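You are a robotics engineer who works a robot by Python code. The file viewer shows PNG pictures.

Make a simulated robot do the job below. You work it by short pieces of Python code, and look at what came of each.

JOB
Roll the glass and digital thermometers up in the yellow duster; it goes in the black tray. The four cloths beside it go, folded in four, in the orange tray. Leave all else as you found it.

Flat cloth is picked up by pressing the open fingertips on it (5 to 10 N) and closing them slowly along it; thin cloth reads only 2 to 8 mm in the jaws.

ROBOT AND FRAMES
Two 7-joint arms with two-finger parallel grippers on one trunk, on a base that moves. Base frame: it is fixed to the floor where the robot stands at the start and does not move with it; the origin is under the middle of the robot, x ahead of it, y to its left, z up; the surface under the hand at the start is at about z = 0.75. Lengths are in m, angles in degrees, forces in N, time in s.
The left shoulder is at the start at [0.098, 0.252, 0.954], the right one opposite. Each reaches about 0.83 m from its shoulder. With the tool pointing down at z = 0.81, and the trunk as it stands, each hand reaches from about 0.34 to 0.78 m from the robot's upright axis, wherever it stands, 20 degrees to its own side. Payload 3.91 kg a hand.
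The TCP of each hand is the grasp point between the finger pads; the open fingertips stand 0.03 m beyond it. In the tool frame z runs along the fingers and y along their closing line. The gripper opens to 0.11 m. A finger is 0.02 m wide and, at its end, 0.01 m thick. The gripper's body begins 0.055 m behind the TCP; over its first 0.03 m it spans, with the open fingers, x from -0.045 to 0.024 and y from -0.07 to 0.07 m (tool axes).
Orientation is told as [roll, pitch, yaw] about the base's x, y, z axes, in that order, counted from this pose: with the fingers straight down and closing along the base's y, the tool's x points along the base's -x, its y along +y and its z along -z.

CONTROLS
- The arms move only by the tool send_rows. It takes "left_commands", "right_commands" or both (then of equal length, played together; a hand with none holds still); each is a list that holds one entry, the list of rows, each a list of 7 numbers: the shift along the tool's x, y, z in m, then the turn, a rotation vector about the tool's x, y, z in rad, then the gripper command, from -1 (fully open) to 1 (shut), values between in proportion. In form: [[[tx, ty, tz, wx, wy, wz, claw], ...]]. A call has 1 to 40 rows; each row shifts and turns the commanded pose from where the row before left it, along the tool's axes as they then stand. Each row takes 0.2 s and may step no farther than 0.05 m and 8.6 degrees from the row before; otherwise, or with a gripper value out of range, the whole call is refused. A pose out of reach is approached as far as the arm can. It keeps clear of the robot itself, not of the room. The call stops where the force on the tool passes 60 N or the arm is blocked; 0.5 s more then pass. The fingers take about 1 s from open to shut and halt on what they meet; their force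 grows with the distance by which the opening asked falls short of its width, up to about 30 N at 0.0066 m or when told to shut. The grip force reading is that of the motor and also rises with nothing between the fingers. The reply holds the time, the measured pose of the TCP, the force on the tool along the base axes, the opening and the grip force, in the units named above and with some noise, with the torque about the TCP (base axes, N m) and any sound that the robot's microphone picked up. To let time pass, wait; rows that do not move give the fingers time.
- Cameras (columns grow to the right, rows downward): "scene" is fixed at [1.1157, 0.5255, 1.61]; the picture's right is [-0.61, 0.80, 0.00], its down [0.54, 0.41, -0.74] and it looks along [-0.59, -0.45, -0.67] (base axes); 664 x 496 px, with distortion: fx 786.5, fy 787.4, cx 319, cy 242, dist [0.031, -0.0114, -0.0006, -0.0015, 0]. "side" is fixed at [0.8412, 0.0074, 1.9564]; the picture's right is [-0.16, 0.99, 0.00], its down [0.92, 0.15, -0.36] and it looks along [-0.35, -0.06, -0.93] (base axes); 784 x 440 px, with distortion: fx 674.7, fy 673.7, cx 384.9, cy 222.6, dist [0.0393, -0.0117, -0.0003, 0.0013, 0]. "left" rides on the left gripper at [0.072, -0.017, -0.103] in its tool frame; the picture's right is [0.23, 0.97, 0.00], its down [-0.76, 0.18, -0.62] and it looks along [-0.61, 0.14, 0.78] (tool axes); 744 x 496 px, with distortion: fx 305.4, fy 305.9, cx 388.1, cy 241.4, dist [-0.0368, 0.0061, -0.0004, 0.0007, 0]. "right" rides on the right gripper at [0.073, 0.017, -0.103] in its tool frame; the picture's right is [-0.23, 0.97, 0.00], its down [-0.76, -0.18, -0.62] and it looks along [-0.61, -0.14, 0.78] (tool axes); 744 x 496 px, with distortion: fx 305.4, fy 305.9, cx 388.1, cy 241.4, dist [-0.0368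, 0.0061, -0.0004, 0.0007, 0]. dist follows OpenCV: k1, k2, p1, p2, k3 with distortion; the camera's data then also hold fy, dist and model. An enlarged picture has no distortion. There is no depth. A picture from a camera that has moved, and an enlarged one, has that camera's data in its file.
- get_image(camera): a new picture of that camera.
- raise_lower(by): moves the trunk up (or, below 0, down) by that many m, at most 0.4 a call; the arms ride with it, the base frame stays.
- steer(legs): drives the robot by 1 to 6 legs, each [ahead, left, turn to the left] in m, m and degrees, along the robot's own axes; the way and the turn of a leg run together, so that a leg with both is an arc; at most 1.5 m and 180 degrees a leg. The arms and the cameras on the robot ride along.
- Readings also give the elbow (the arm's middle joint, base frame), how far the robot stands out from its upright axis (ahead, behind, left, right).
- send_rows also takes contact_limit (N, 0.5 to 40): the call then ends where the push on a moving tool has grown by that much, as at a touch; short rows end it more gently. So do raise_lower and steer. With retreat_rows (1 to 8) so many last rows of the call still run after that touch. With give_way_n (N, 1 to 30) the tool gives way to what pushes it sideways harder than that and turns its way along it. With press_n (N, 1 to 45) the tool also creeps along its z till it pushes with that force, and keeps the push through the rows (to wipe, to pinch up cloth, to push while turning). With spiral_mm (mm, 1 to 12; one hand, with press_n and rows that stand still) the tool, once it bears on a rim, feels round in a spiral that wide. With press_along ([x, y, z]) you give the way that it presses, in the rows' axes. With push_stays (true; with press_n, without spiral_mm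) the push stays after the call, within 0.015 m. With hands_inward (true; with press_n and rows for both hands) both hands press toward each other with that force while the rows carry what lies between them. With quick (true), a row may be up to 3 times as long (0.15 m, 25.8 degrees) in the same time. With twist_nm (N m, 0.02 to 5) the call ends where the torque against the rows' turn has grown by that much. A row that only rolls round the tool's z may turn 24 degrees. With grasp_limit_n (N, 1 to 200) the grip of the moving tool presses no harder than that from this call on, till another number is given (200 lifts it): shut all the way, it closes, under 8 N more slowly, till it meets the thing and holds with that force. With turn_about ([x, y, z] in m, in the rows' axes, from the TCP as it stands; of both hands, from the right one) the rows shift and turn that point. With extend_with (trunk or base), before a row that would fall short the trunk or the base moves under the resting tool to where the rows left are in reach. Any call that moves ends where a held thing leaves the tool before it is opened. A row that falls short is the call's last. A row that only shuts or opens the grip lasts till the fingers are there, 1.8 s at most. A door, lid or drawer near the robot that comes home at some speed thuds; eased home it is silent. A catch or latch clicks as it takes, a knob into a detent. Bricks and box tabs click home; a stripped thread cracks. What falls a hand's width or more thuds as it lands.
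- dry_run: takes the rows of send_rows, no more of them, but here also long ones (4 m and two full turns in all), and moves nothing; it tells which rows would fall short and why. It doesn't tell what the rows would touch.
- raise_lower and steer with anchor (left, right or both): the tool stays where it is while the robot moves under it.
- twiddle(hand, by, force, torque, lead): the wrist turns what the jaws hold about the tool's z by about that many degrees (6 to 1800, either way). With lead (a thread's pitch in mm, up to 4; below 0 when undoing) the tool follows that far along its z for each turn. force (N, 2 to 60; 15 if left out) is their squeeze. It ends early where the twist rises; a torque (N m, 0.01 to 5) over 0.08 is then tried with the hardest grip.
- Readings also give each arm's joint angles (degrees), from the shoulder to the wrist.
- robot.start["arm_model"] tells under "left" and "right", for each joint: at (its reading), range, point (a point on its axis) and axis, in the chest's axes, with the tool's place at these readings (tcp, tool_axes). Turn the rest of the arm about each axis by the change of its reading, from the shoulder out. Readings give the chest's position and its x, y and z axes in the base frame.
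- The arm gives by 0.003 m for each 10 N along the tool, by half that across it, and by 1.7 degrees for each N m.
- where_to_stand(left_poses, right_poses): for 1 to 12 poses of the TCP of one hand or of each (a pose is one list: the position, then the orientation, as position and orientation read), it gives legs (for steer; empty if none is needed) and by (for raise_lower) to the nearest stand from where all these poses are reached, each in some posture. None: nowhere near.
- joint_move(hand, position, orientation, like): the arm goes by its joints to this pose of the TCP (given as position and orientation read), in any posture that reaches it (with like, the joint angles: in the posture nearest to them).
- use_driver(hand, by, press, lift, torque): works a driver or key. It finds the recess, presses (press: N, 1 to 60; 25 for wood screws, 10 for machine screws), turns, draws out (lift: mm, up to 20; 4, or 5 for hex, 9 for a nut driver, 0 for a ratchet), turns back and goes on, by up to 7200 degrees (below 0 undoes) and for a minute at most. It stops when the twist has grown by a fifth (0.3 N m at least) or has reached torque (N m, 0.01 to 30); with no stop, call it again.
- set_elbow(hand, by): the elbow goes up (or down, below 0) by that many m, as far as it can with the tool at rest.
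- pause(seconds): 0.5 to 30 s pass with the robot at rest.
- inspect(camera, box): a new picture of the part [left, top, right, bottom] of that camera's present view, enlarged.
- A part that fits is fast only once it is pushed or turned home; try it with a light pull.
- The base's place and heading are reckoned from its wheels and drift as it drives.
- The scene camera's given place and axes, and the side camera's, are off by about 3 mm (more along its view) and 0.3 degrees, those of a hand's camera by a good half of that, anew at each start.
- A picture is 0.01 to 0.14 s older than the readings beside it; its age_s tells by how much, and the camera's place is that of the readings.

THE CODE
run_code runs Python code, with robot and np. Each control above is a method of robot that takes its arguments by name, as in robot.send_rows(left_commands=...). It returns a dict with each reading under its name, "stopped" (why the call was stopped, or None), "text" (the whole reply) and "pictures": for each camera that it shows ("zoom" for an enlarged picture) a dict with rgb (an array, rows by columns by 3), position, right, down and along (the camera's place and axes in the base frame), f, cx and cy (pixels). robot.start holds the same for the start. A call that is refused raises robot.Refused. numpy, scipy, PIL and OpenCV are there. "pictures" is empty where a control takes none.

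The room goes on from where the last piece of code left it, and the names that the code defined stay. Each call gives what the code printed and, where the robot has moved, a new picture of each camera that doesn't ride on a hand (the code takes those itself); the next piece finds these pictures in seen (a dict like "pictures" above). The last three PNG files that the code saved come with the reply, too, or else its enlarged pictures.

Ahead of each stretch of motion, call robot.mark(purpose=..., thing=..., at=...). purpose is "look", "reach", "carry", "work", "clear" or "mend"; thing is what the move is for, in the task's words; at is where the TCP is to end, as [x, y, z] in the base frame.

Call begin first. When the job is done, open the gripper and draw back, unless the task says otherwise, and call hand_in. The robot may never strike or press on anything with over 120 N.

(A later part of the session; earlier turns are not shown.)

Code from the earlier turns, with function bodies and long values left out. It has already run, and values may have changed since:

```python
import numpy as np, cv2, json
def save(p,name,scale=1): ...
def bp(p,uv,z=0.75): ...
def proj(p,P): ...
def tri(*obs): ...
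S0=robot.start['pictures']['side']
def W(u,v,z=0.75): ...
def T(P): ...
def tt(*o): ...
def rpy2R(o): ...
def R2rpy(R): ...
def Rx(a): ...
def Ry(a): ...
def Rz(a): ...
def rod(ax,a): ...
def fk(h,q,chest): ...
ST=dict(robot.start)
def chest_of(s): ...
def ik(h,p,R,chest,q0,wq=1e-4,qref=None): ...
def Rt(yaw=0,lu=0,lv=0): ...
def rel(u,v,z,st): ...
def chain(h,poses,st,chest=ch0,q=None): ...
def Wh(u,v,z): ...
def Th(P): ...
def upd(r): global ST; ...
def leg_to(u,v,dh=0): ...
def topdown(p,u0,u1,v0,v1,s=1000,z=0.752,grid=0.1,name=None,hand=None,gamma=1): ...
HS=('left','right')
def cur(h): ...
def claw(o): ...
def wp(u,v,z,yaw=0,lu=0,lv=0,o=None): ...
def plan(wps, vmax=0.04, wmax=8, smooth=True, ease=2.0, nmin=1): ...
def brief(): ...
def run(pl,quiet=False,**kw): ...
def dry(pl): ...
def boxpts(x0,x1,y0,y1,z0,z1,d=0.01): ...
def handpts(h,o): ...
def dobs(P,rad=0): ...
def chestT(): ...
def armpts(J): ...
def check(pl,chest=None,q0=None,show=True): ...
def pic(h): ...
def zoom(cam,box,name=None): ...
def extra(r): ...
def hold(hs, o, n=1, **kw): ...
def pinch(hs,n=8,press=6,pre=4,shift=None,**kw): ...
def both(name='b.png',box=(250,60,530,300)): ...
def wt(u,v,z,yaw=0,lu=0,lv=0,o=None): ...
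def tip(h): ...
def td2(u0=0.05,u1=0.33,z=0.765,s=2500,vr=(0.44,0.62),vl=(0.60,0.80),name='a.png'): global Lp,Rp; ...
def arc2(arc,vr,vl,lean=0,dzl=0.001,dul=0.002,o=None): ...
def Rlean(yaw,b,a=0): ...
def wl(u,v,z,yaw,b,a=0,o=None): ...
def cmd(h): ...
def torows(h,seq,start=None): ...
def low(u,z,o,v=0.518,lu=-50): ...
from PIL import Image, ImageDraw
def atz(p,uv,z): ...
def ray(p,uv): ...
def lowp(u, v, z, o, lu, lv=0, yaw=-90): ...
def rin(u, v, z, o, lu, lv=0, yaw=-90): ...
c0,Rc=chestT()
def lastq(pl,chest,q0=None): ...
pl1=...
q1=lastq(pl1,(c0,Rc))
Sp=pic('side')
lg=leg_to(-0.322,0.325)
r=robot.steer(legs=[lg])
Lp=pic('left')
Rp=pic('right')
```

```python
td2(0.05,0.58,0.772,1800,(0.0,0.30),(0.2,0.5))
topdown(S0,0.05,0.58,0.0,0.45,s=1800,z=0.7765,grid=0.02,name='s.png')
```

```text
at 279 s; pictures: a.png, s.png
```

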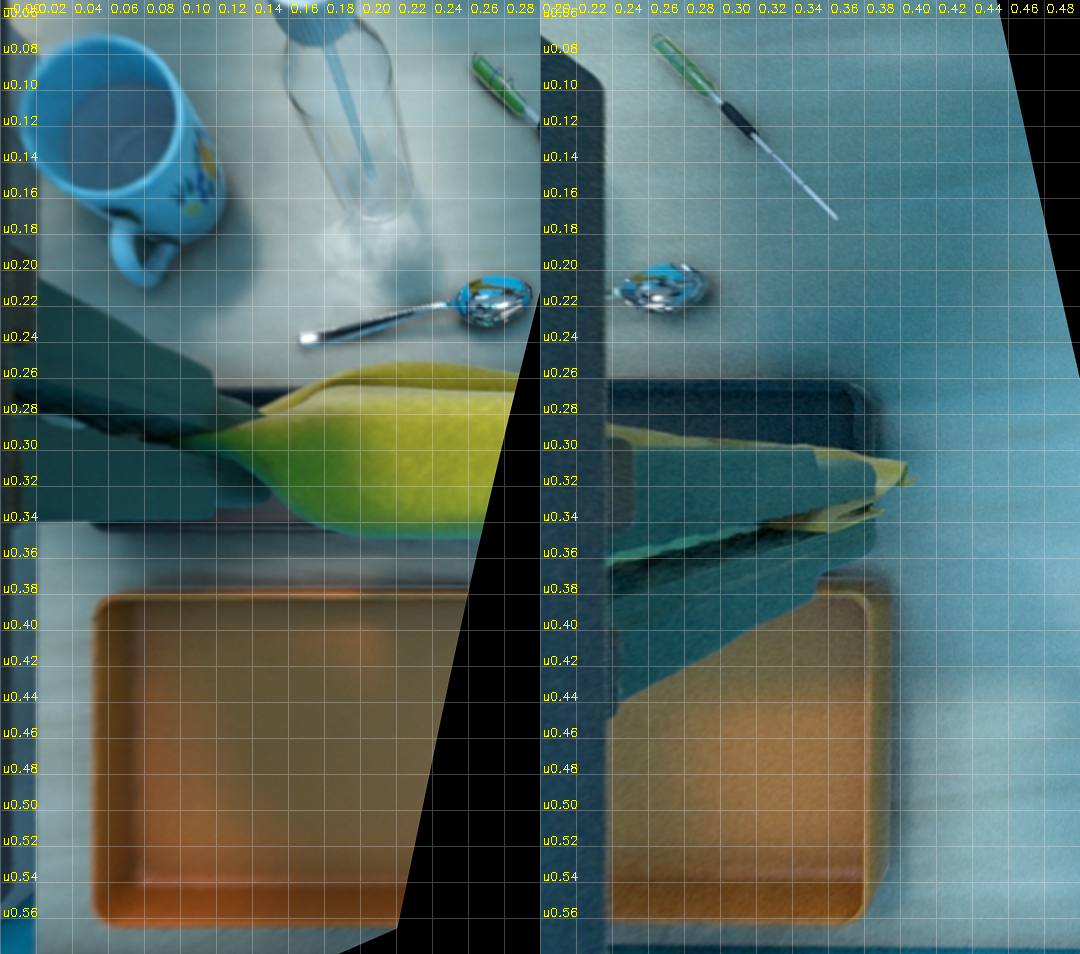

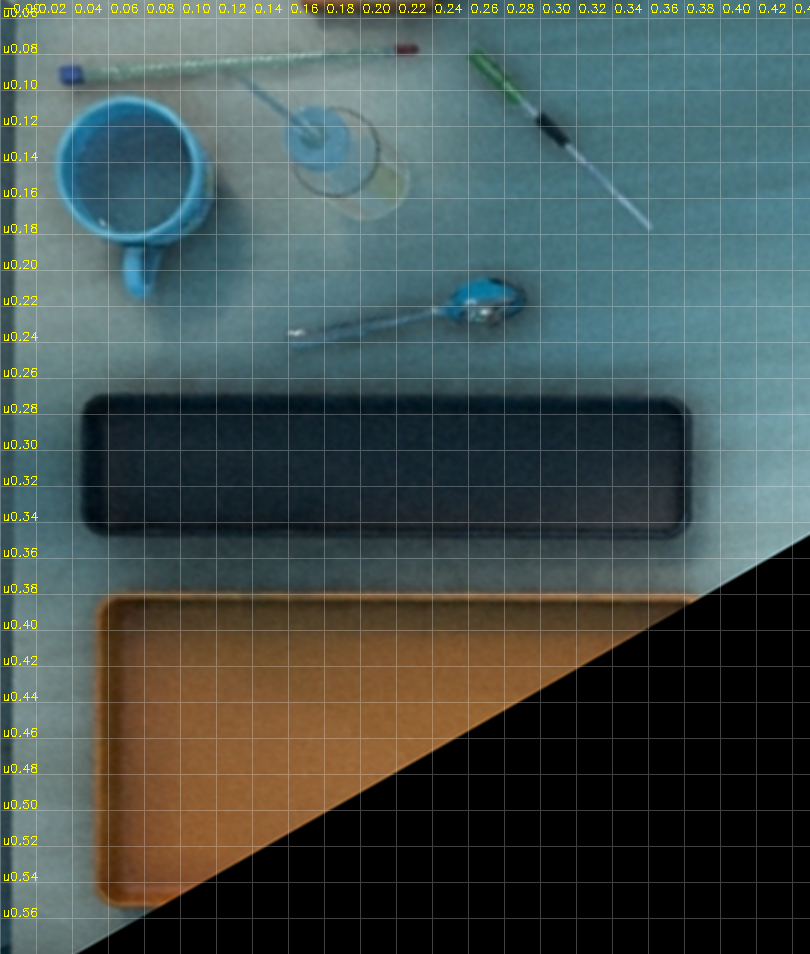

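```python
def rollp(u,z): return wt(u-0.003,0.3360,z,-90), wt(u,0.0975,z-0.0015,-90)
pts=[(0.342,0.868),(0.356,0.825),(0.345,0.806)]
a=[rollp(*p) for p in pts]
wL=[wt(0.335,0.372,0.882,-90)]+[x[0] for x in a[1:]]
wR=[wt(0.337,0.133,0.8805,-90)]+[x[1] for x in a[1:]]
pl=plan({'left':wL,'right':wR},vmax=0.02)
check(pl)
```

```text
left hand {} arm {} zmin 0.806 ikerr 0.0000 qmin [ 137.  -11.  -94.   25.   99. -100.  -54.] qmax [145.  12. -91.  58. 102. -94. -43.]
right hand {'counter': 0.057} arm {'sponge': 0.068, 'counter': 0.036} zmin 0.805 ikerr 0.0000 qmin [ 141.   19. -101.   57.  -78.   90.  -59.] qmax [148.  28. -98.  63. -73.  98. -46.]
hand-hand 0.098
at 279 s; pictures: none, as the robot has not moved
```

```python
r=run(pl,contact_limit=8)
both(box=(200,20,560,300))
Sp=pic('side')
x,y=proj(Sp,W(0.32,0.2,0.78))[0]
z2=zoom('side',[int(x-110),int(y-80),int(x+110),int(min(439,y+80))],'z2.png')
```

```text
rows 10 t 285.8
L uvz [0.3426 0.3365 0.8359] rpy [  0.1   0.  -90.1] F [-0.2, -1.3, 0.1] open 0.0048 grip 18.6 q [136  -6 -91  37  96 -95 -47] elb [0.1  0.52 1.  ]
R uvz [0.3453 0.0989 0.834 ] rpy [  0.1  -0.2 -89.9] F [0.4, 1.9, -0.2] open 0.0042 grip 17.4 q [ 140   28 -100   64  -79   91  -56] elb [ 0.08 -0.05  1.01]
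at 286 s; pictures: scene, side, b.png, z2.png
```

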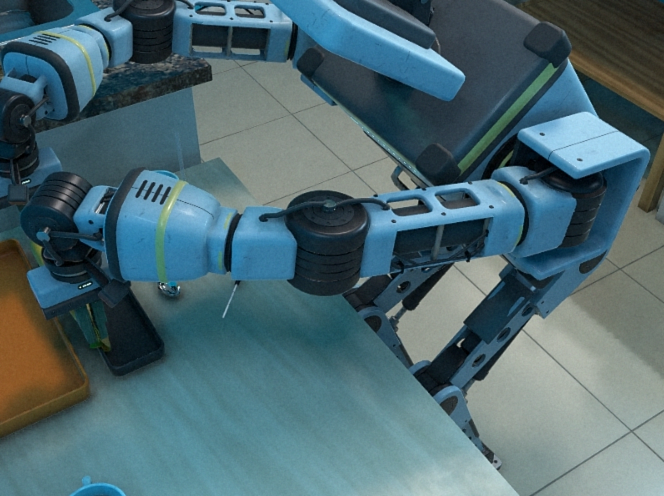

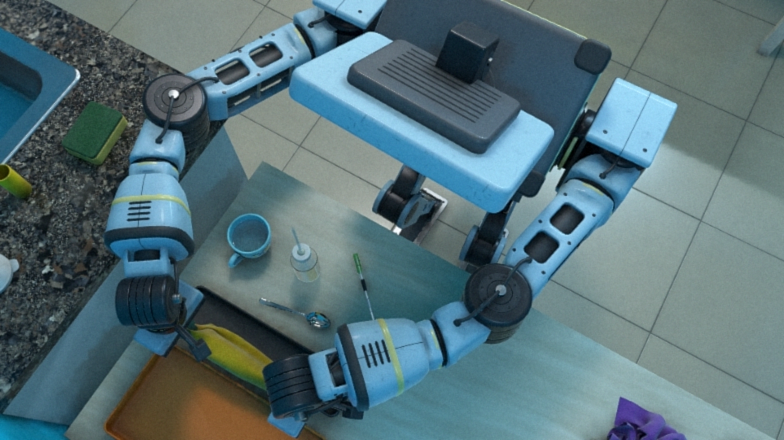

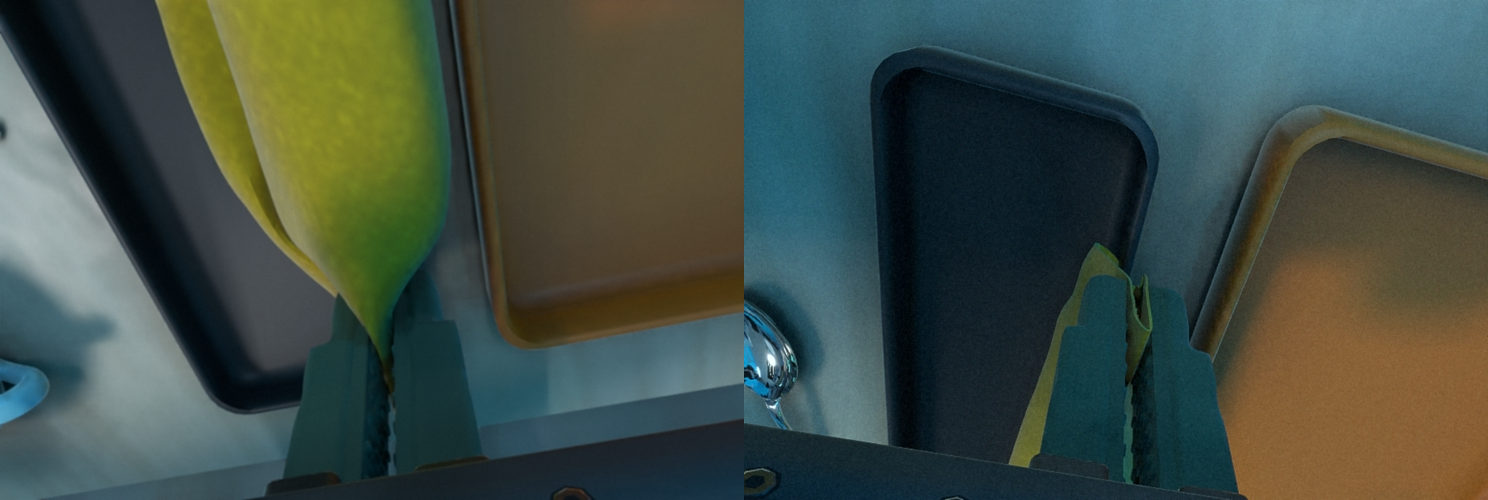

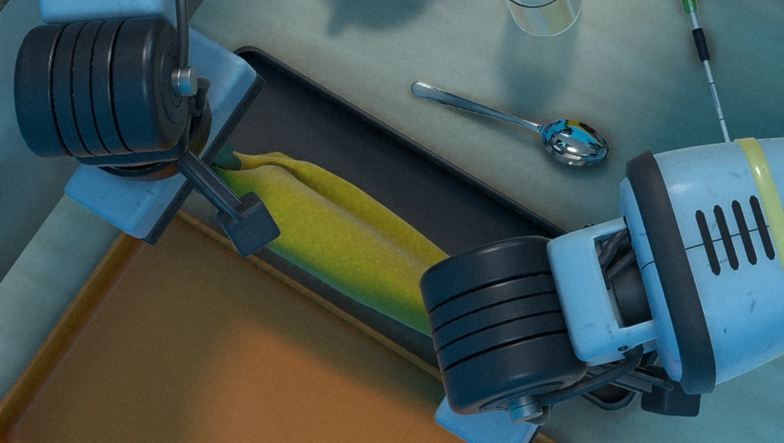

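```python
pts=[(0.333,0.795),(0.318,0.785),(0.306,0.775),(0.302,0.767)]
a=[rollp(*p) for p in pts]
pl=plan({'left':[x[0] for x in a],'right':[x[1] for x in a]},vmax=0.007,ease=1.3)
check(pl)
r=run(pl,contact_limit=3); print(r['stopped'])
both(box=(200,20,560,300))
z2=zoom('side',[int(x-110),int(y-80),int(x+110),int(min(439,y+80))],'z2.png')
```

```text
left hand {} arm {} zmin 0.767 ikerr 0.0000 qmin [133.  -5. -92.  39.  95. -95. -46.] qmax [135.   4. -91.  61.  96. -91. -33.]
right hand {'counter': 0.057} arm {'sponge': 0.041, 'counter': 0.027} zmin 0.766 ikerr 0.0000 qmin [ 138.   29. -101.   64.  -81.   87.  -55.] qmax [ 140.   36. -100.   80.  -79.   91.  -47.]
hand-hand 0.098
rows 10 t 288.7
L uvz [0.2986 0.3356 0.7978] rpy [  0.1   0.1 -90. ] F [-0.3, -0.9, 0.4] open 0.0048 grip 18.4 q [133   4 -93  60  96 -90 -33] elb [0.1  0.58 0.98]
R uvz [0.3022 0.0976 0.7968] rpy [ -0.3   0.1 -90.4] F [0.3, 1.9, 1.1] open 0.0042 grip 17.3 q [ 139   36 -103   79  -80   86  -47] elb [ 0.06 -0.09  1.  ]
None
at 289 s; pictures: scene, side, b.png, z2.png
```

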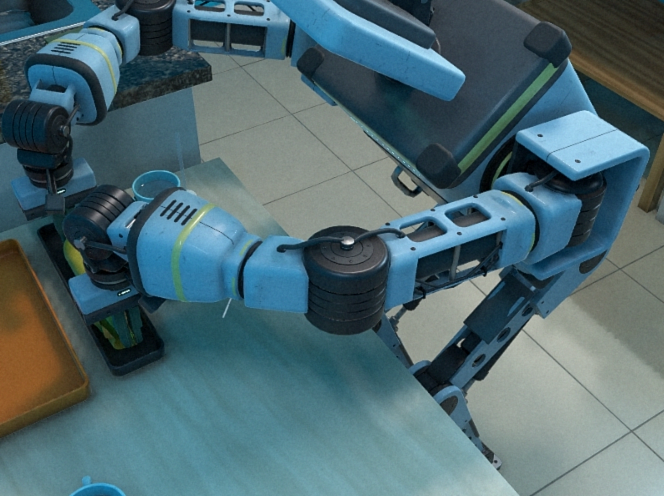

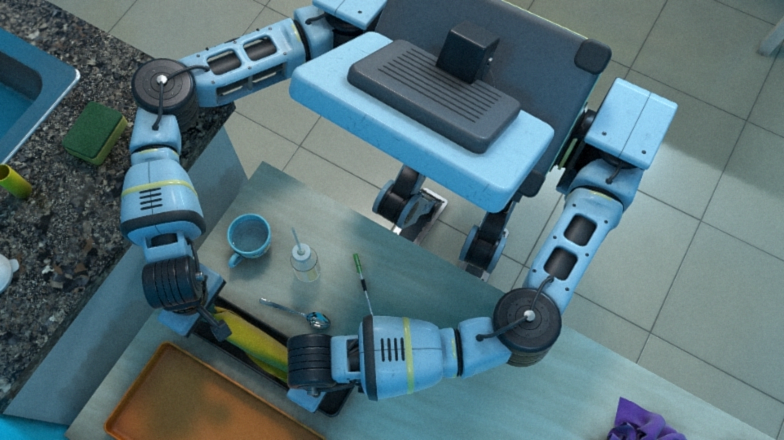

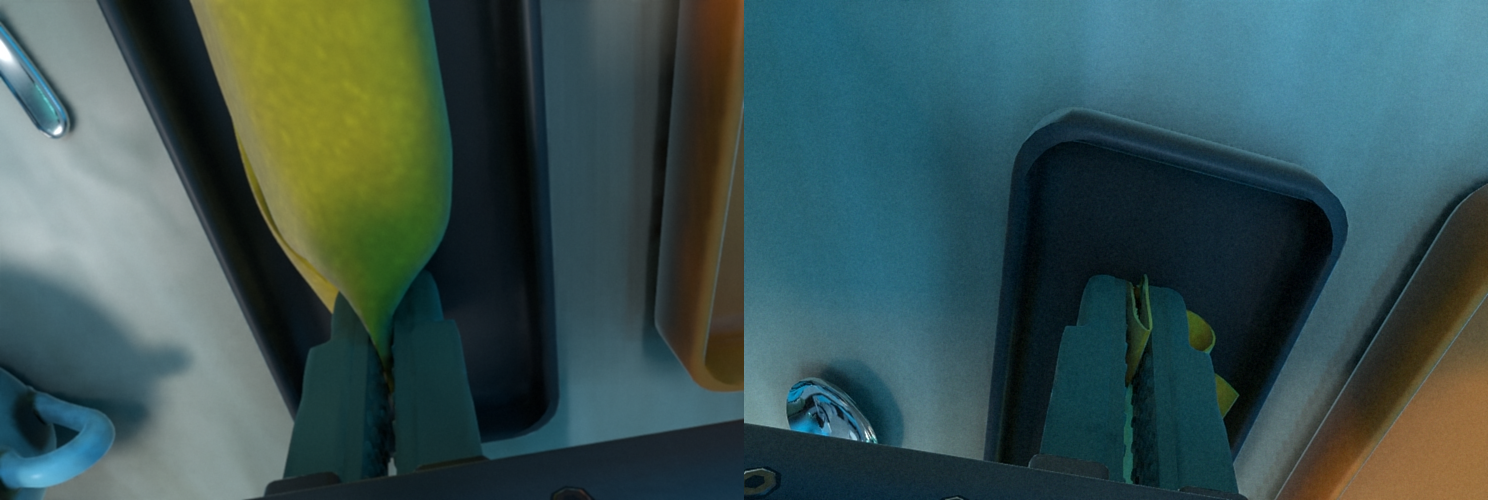

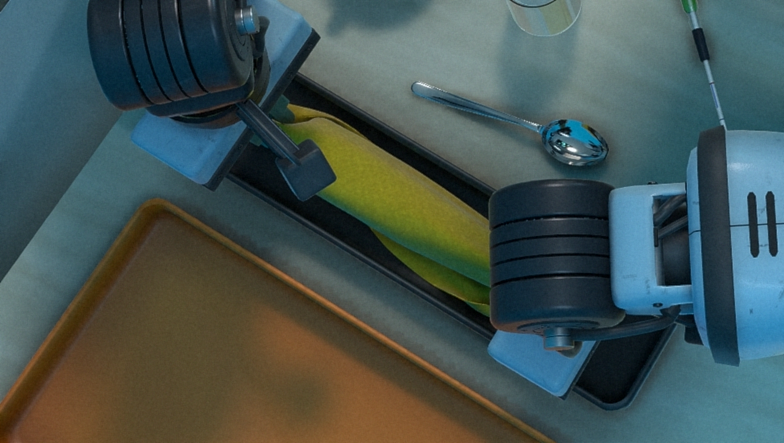

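```python
a=rollp(0.3035,0.7655)
pl=plan({'left':[wt(0.3005,0.3350,0.7650,-90)],'right':[wt(0.3035,0.0985,0.7655,-90)]},vmax=0.002,ease=1.0)
r=run(pl,quiet=True)
robot.mark(purpose='clear',thing='yellow duster roll',at=list(map(float,Wh(0.29,0.345,0.90))))
pl=plan({'left':[wt(0.3005,0.3350,0.7655,-90,0,0,0.016),wt(0.3005,0.3350,0.767,-90,0,0,0.028)],'right':[wt(0.3035,0.0985,0.766,-90,0,0,0.016),wt(0.3035,0.0985,0.7675,-90,0,0,0.028)]},vmax=0.002,ease=1.0,nmin=4)
r=run(pl,quiet=True,grasp_limit_n=200)
pl=plan({'left':[wt(0.3005,0.338,0.81,-90,0,0,0.030),wt(0.30,0.37,0.865,-90,0,0,0.032),wt(0.30,0.42,0.89,-90,0,0,0.032)],'right':[wt(0.3035,0.097,0.81,-90,0,0,0.030),wt(0.308,0.12,0.865,-90,0,0,0.032),wt(0.315,0.17,0.89,-90,0,0,0.032)]},vmax=0.025)
check(pl)
r=run(pl)
z2=zoom('side',[int(x-110),int(y-80),int(x+110),int(min(439,y+80))],'z2.png')
td2(0.22,0.40,0.772,3000,(0.03,0.24),(0.2,0.41))
both(box=(200,20,560,300))
```

```text
left hand {} arm {} zmin 0.773 ikerr 0.0000 qmin [ 134.    3.  -93.   58.   96. -101.  -38.] qmax [143.  14. -88.  64. 101. -91. -34.]
right hand {'counter': 0.057} arm {'sponge': 0.046, 'counter': 0.032} zmin 0.773 ikerr 0.0000 qmin [ 140.   22. -102.   66.  -80.   86.  -48.] qmax [148.  36. -98.  79. -73.  98. -47.]
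hand-hand 0.097
rows 9 t 293.2
L uvz [0.2997 0.42   0.92  ] rpy [  0.2   0.  -90.1] F [0.4, 0.4, 0.3] open 0.0308 grip 0.0 q [ 143   14  -87   65  100 -102  -38] elb [0.09 0.64 1.04]
R uvz [0.3154 0.1699 0.9203] rpy [  0.1   0.1 -89.9] F [-0.4, 0.2, 0.1] open 0.0314 grip 0.1 q [147  22 -96  66 -74  98 -46] elb [ 0.08 -0.02  1.06]
at 293 s; pictures: scene, side, z2.png, a.png, b.png
```

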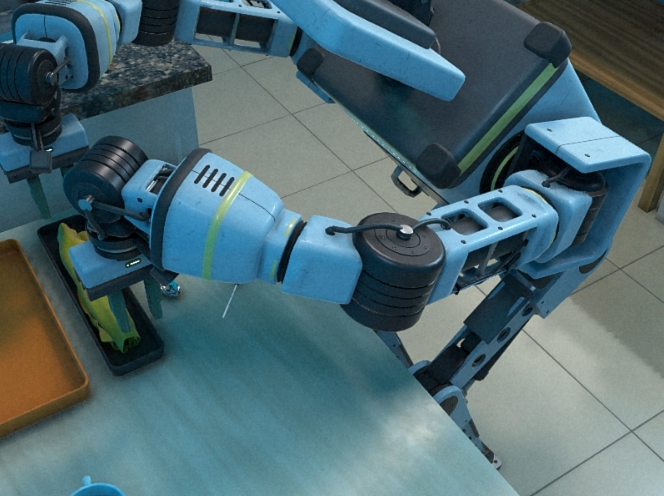

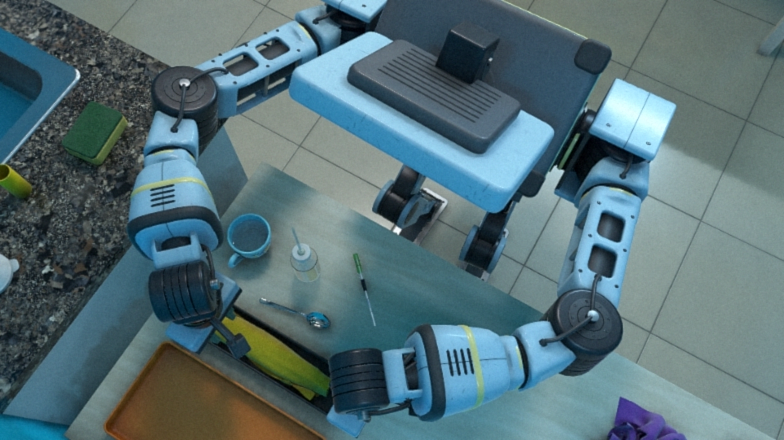

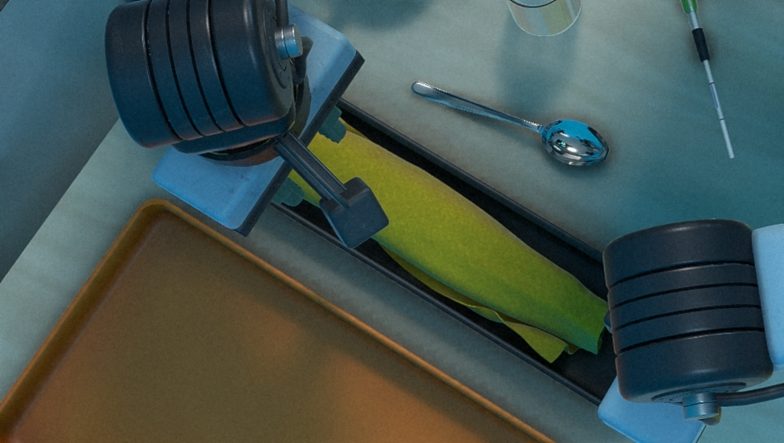

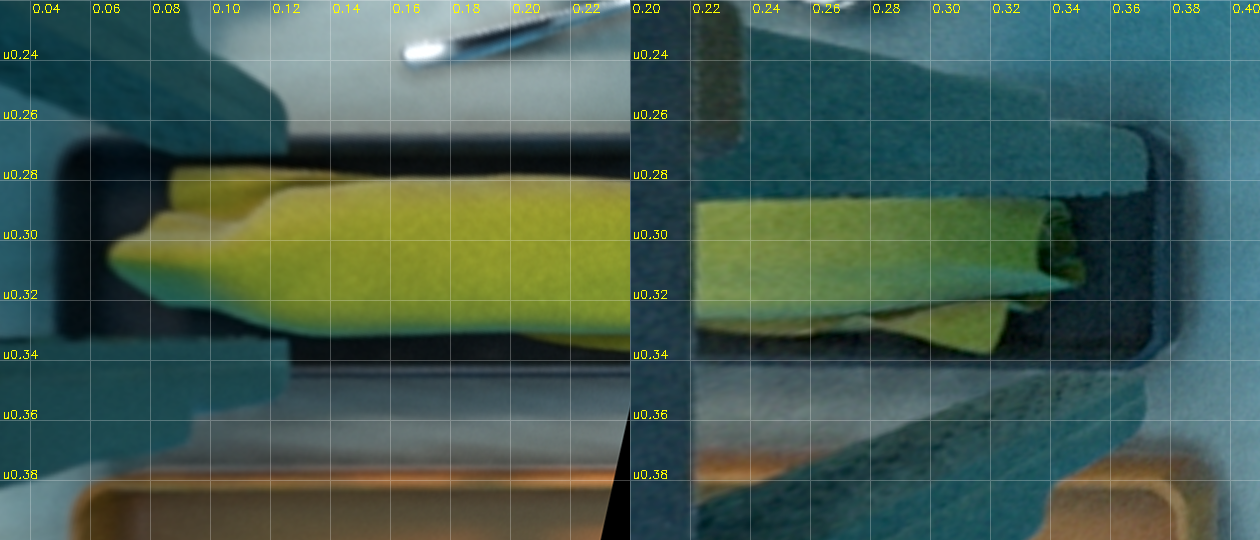

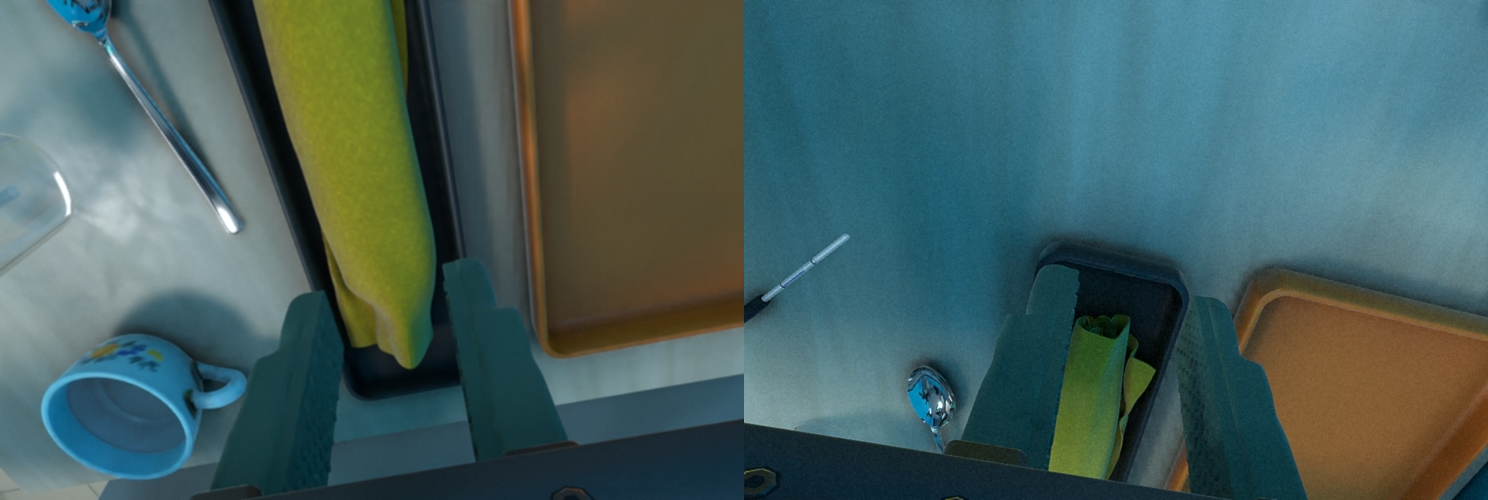

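```python
c0,Rc=chestT()
for t in (0.1,0.25,0.4,0.55,0.7,0.85,1.0):
    d=np.array([-0.035,0.39,0])*t
    p={h:[(np.array(cur(h)[0])+d,cur(h)[1],0.03)] for h in HS}
    check(p,chest=(c0+d,Rc))
print(leg_to(-0.36,0.72))
```

```text
left hand {} arm {} zmin 0.890 ikerr 0.0000 qmin [ 143.   14.  -87.   65.  100. -102.  -38.] qmax [ 143.   14.  -87.   65.  100. -102.  -38.]
right hand {} arm {'counter': 0.078} zmin 0.890 ikerr 0.0000 qmin [147.  23. -96.  66. -74.  98. -47.] qmax [147.  23. -96.  66. -74.  98. -47.]
hand-hand 0.110
left hand {} arm {} zmin 0.890 ikerr 0.0000 qmin [ 143.   14.  -87.   65.  100. -102.  -38.] qmax [ 143.   14.  -87.   65.  100. -102.  -38.]
right hand {} arm {'straw': 0.058} zmin 0.890 ikerr 0.0000 qmin [147.  23. -96.  66. -74.  98. -47.] qmax [147.  23. -96.  66. -74.  98. -47.]
hand-hand 0.110
left hand {} arm {} zmin 0.890 ikerr 0.0000 qmin [ 143.   14.  -87.   65.  100. -102.  -38.] qmax [ 143.   14.  -87.   65.  100. -102.  -38.]
right hand {} arm {'straw': 0.05} zmin 0.890 ikerr 0.0000 qmin [147.  23. -96.  66. -74.  98. -47.] qmax [147.  23. -96.  66. -74.  98. -47.]
hand-hand 0.110
left hand {} arm {} zmin 0.890 ikerr 0.0000 qmin [ 143.   14.  -87.   65.  100. -102.  -38.] qmax [ 143.   14.  -87.   65.  100. -102.  -38.]
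right hand {} arm {'straw': 0.049} zmin 0.890 ikerr 0.0000 qmin [147.  23. -96.  66. -74.  98. -47.] qmax [147.  23. -96.  66. -74.  98. -47.]
hand-hand 0.110
left hand {} arm {} zmin 0.890 ikerr 0.0000 qmin [ 143.   14.  -87.   65.  100. -102.  -38.] qmax [ 143.   14.  -87.   65.  100. -102.  -38.]
right hand {} arm {'straw': 0.069} zmin 0.890 ikerr 0.0000 qmin [147.  23. -96.  66. -74.  98. -47.] qmax [147.  23. -96.  66. -74.  98. -47.]
hand-hand 0.110
left hand {} arm {} zmin 0.890 ikerr 0.0000 qmin [ 143.   14.  -87.   65.  100. -102.  -38.] qmax [ 143.   14.  -87.   65.  100. -102.  -38.]
right hand {} arm {} zmin 0.890 ikerr 0.0000 qmin [147.  23. -96.  66. -74.  98. -47.] qmax [147.  23. -96.  66. -74.  98. -47.]
hand-hand 0.110
left hand {} arm {} zmin 0.890 ikerr 0.0000 qmin [ 143.   14.  -87.   65.  100. -102.  -38.] qmax [ 143.   14.  -87.   65.  100. -102.  -38.]
right hand {} arm {} zmin 0.890 ikerr 0.0000 qmin [147.  23. -96.  66. -74.  98. -47.] qmax [147.  23. -96.  66. -74.  98. -47.]
hand-hand 0.110
[-0.03665485505832029, 0.388761103944175, 0.09300341903001907]
at 293 s; pictures: none, as the robot has not moved
```

```python
robot.mark(purpose='reach',thing='purple cloth',at=list(map(float,Wh(0.265,0.845,0.92))))
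lg=leg_to(-0.36,0.75)
r=robot.steer(legs=[lg]); upd(r); print(r['stopped']); brief()
Lp=pic('left'); Rp=pic('right')
save(Lp,'l.png',1.3); save(Rp,'r.png',1.3)
```

```text
None
L uvz [0.2621 0.8384 0.9201] rpy [  0.2   0.  -89.8] F [0.6, 0.6, 0.2] open 0.0308 grip 0.0 q [ 143   14  -87   64  100 -102  -38] elb [0.05 1.05 1.04]
R uvz [0.279  0.5892 0.9204] rpy [  0.2   0.1 -89.6] F [-0.4, 0.6, 0.2] open 0.0314 grip 0.2 q [147  22 -96  66 -74  98 -46] elb [0.04 0.4  1.06]
at 297 s; pictures: scene, side, l.png, r.png
```

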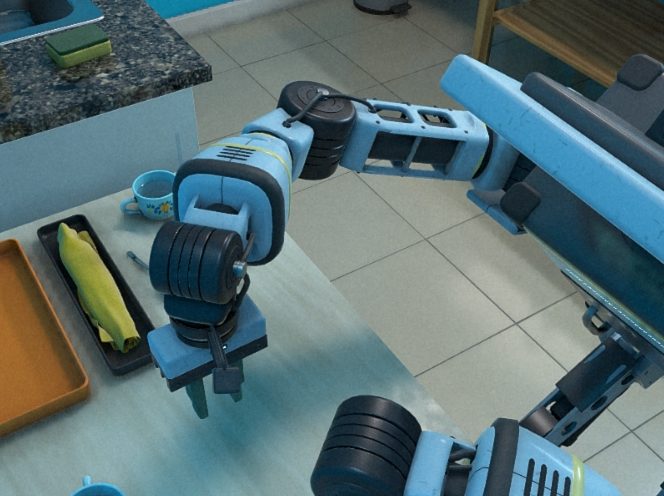

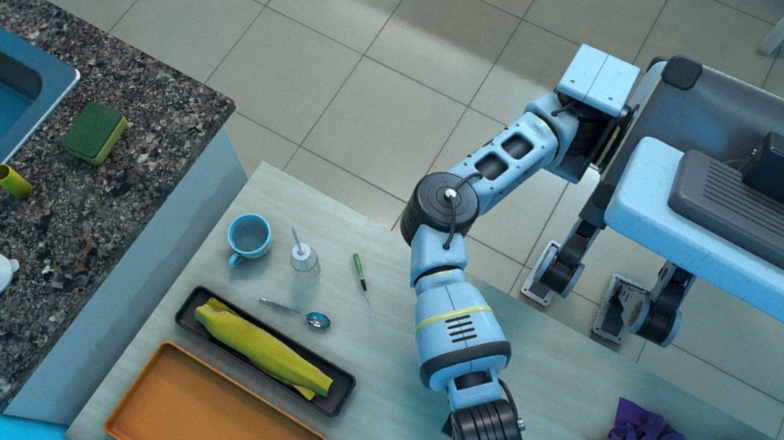

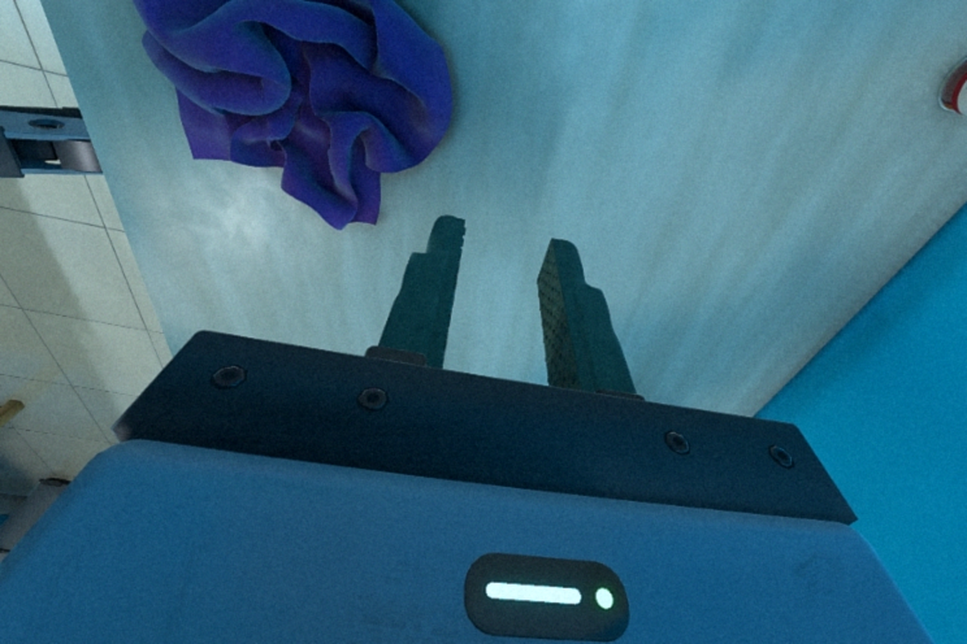

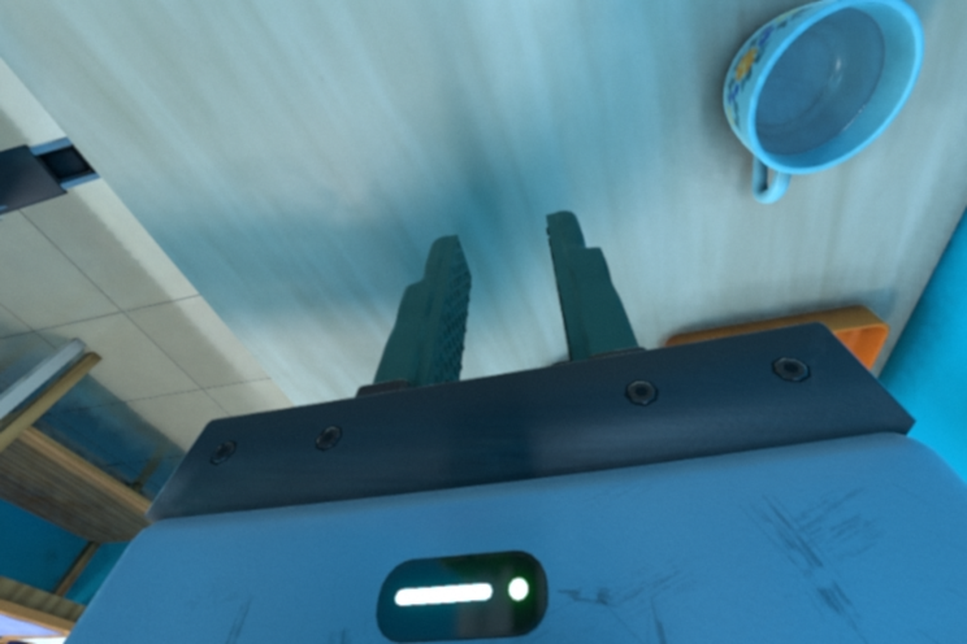

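```python
def enh(p,name,g=0.6,scale=1.5):
    a=p['rgb'].astype(float)/255
    a=np.clip(a**g,0,1)
    im=Image.fromarray((a*255).astype(np.uint8))
    im=im.resize((int(im.width*scale),int(im.height*scale)),Image.LANCZOS); im.save(name)
zl=zoom('left',[95,0,365,185]); enh(zl,'z1.png',0.6,1.6)
zs=zoom('side',[595,385,705,440]); enh(zs,'z2.png',0.6,1.3)
Sp=pic('side')
Pl=Lp
```

```text
at 297 s; pictures: z1.png, z2.png
```

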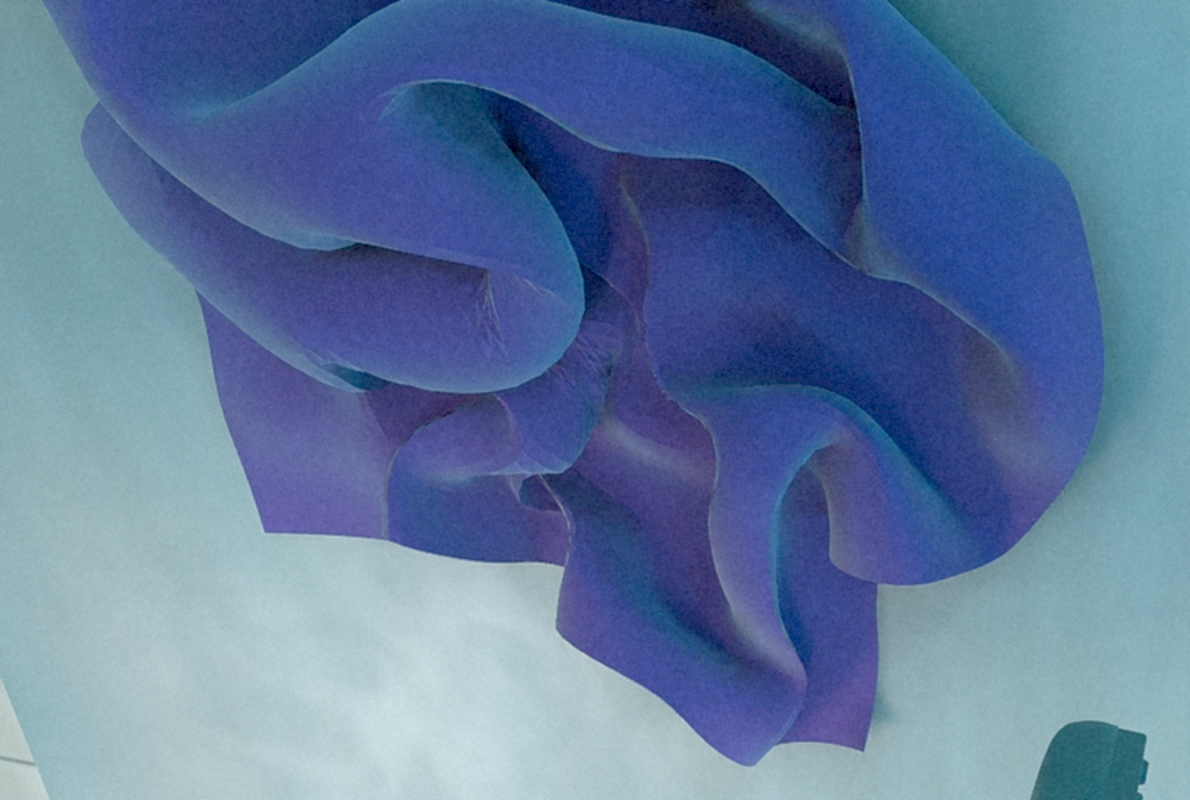

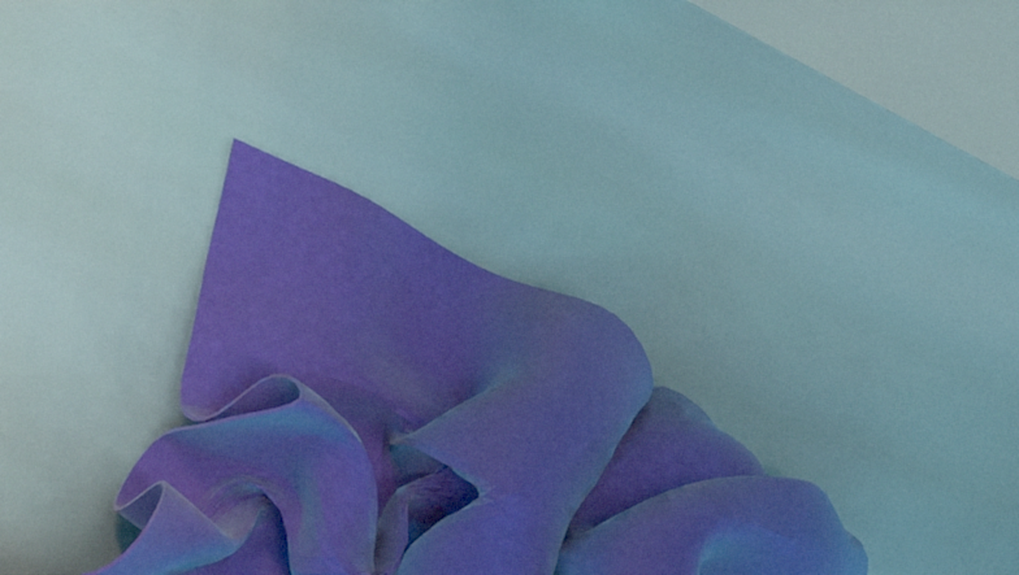

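```python
A_=Th(bp(zl,(265/1.6,532/1.6),0.757)); B_=Th(bp(zl,(865/1.6,750/1.6),0.760)); print(A_,B_, T(bp(zs,(234/1.3,138/1.3),0.7615)))
robot.mark(purpose='reach',thing='purple cloth',at=list(map(float,Wh(0.18,0.775,0.79))))
wR=[wt(0.235,0.68,0.875,-112,0,0,0.03),wt(0.19,0.755,0.825,-135,0,0,0.028)]
wL=[wt(0.18,0.93,0.91,-68,0,0,0.03),wt(0.075,0.985,0.90,-45,0,0,0.028)]
pl=plan({'left':wL,'right':wR},vmax=0.035)
check(pl)
```

```text
[0.061  0.7852 0.757 ] [0.1842 0.7654 0.76  ] [0.0689 0.7853 0.7615]
left hand {} arm {} zmin 0.892 ikerr 0.0000 qmin [ 143.   16.  -87.   67.  101. -104.  -36.] qmax [ 150.   53.  -86.  119.  113. -102.   23.]
right hand {} arm {} zmin 0.825 ikerr 0.0000 qmin [ 147.    9. -100.   67.  -74.   86.  -44.] qmax [148.  22. -96.  80. -71.  98.  24.]
hand-hand 0.111
at 297 s; pictures: none, as the robot has not moved
```

```python
r=run(pl)
Lp=pic('left'); Rp=pic('right')
enh(Lp,'l.png',0.7,1.5)
zr=zoom('right',[230,0,530,260]); enh(zr,'r.png',0.6,1.5)
```

```text
rows 9 t 299.6
L uvz [0.0743 0.9841 0.9301] rpy [  0.2   0.  -44.9] F [0.4, 0.4, 0.2] open 0.0277 grip 0.1 q [ 150   53  -85  119  113 -103   24] elb [-0.06  1.25  1.04]
R uvz [0.1898 0.7543 0.8545] rpy [   0.1   -0.1 -134.8] F [-0.3, 0.4, 0.3] open 0.0283 grip 0.1 q [ 146    9 -100   80  -71   87   24] elb [0.06 0.48 1.05]
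at 300 s; pictures: scene, side, l.png, r.png
```

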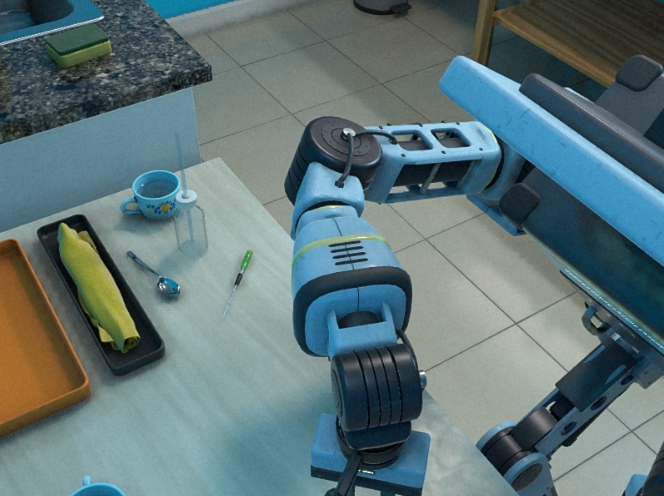

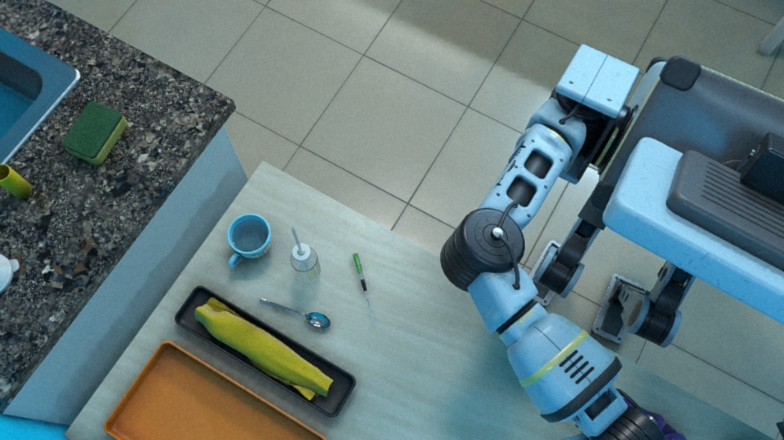

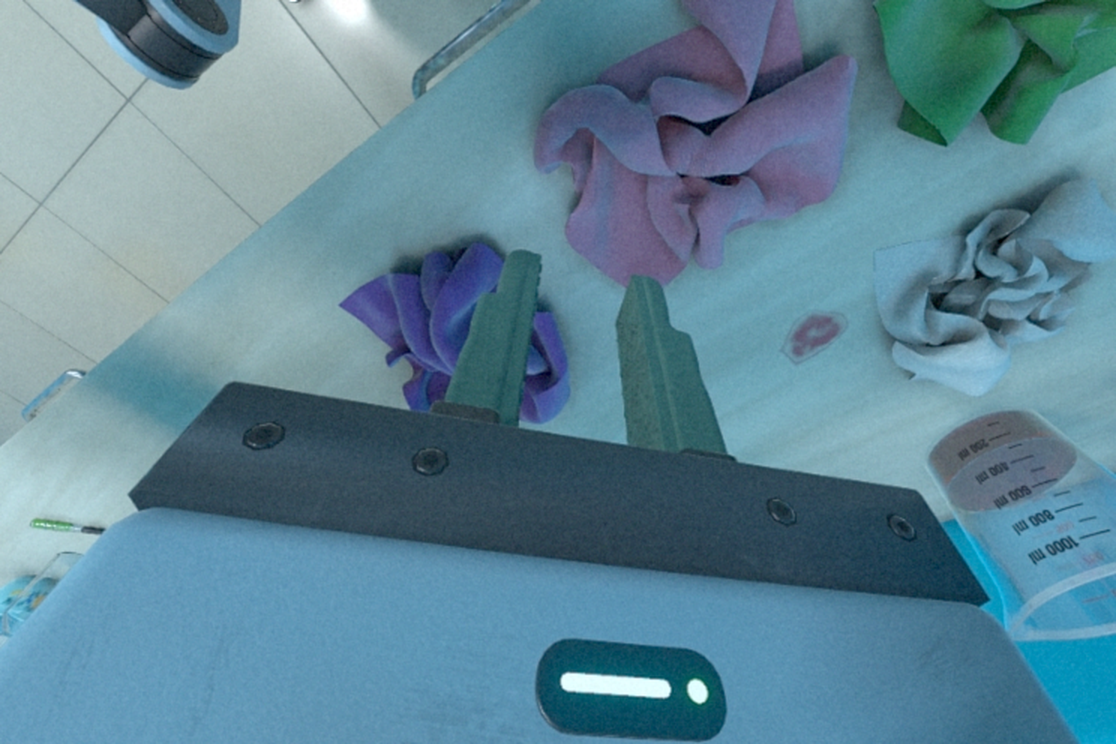

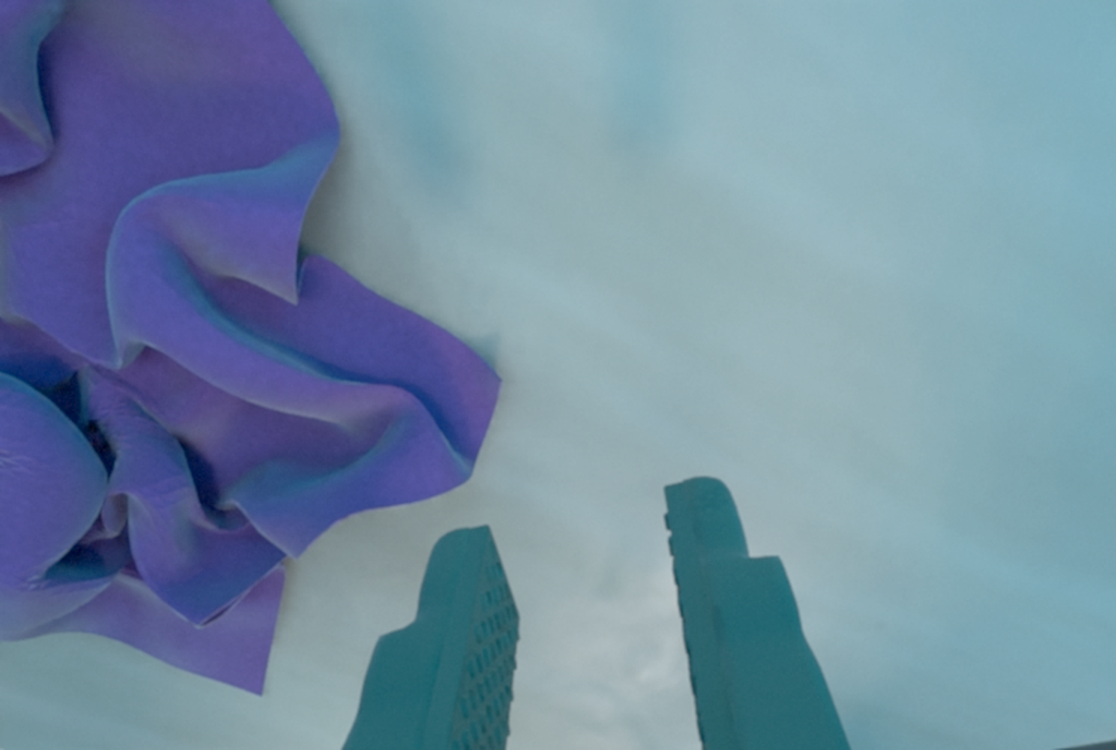

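```python
L_s1=Lp
topdown(Lp,-0.05,0.62,0.72,1.42,s=1500,z=0.757,grid=0.05,name='s.png',gamma=0.7)
X,e=tri((zl,(865/1.6,750/1.6)),(zr,(501/1.5,378/1.5))); print('B',np.round(Th(X),4),e)
X,e=tri((zl,(265/1.6,532/1.6)),(zr,(262/1.5,695/1.5))); print('A',np.round(Th(X),4),e)
X,e=tri((zl,(752/1.6,766/1.6)),(zr,(470/1.5,478/1.5))); print('pleat',np.round(Th(X),4),e)
topdown(zr,0.04,0.26,0.72,0.88,s=5000,z=0.76,grid=0.02,name='a.png',gamma=0.6)
```

```text
B [0.1912 0.7766 0.7782] [0.0029, 0.0029]
A [0.0679 0.7896 0.7618] [0.0033, 0.0033]
pleat [0.171  0.7724 0.7859] [0.0036, 0.0036]
at 300 s; pictures: s.png, a.png
```

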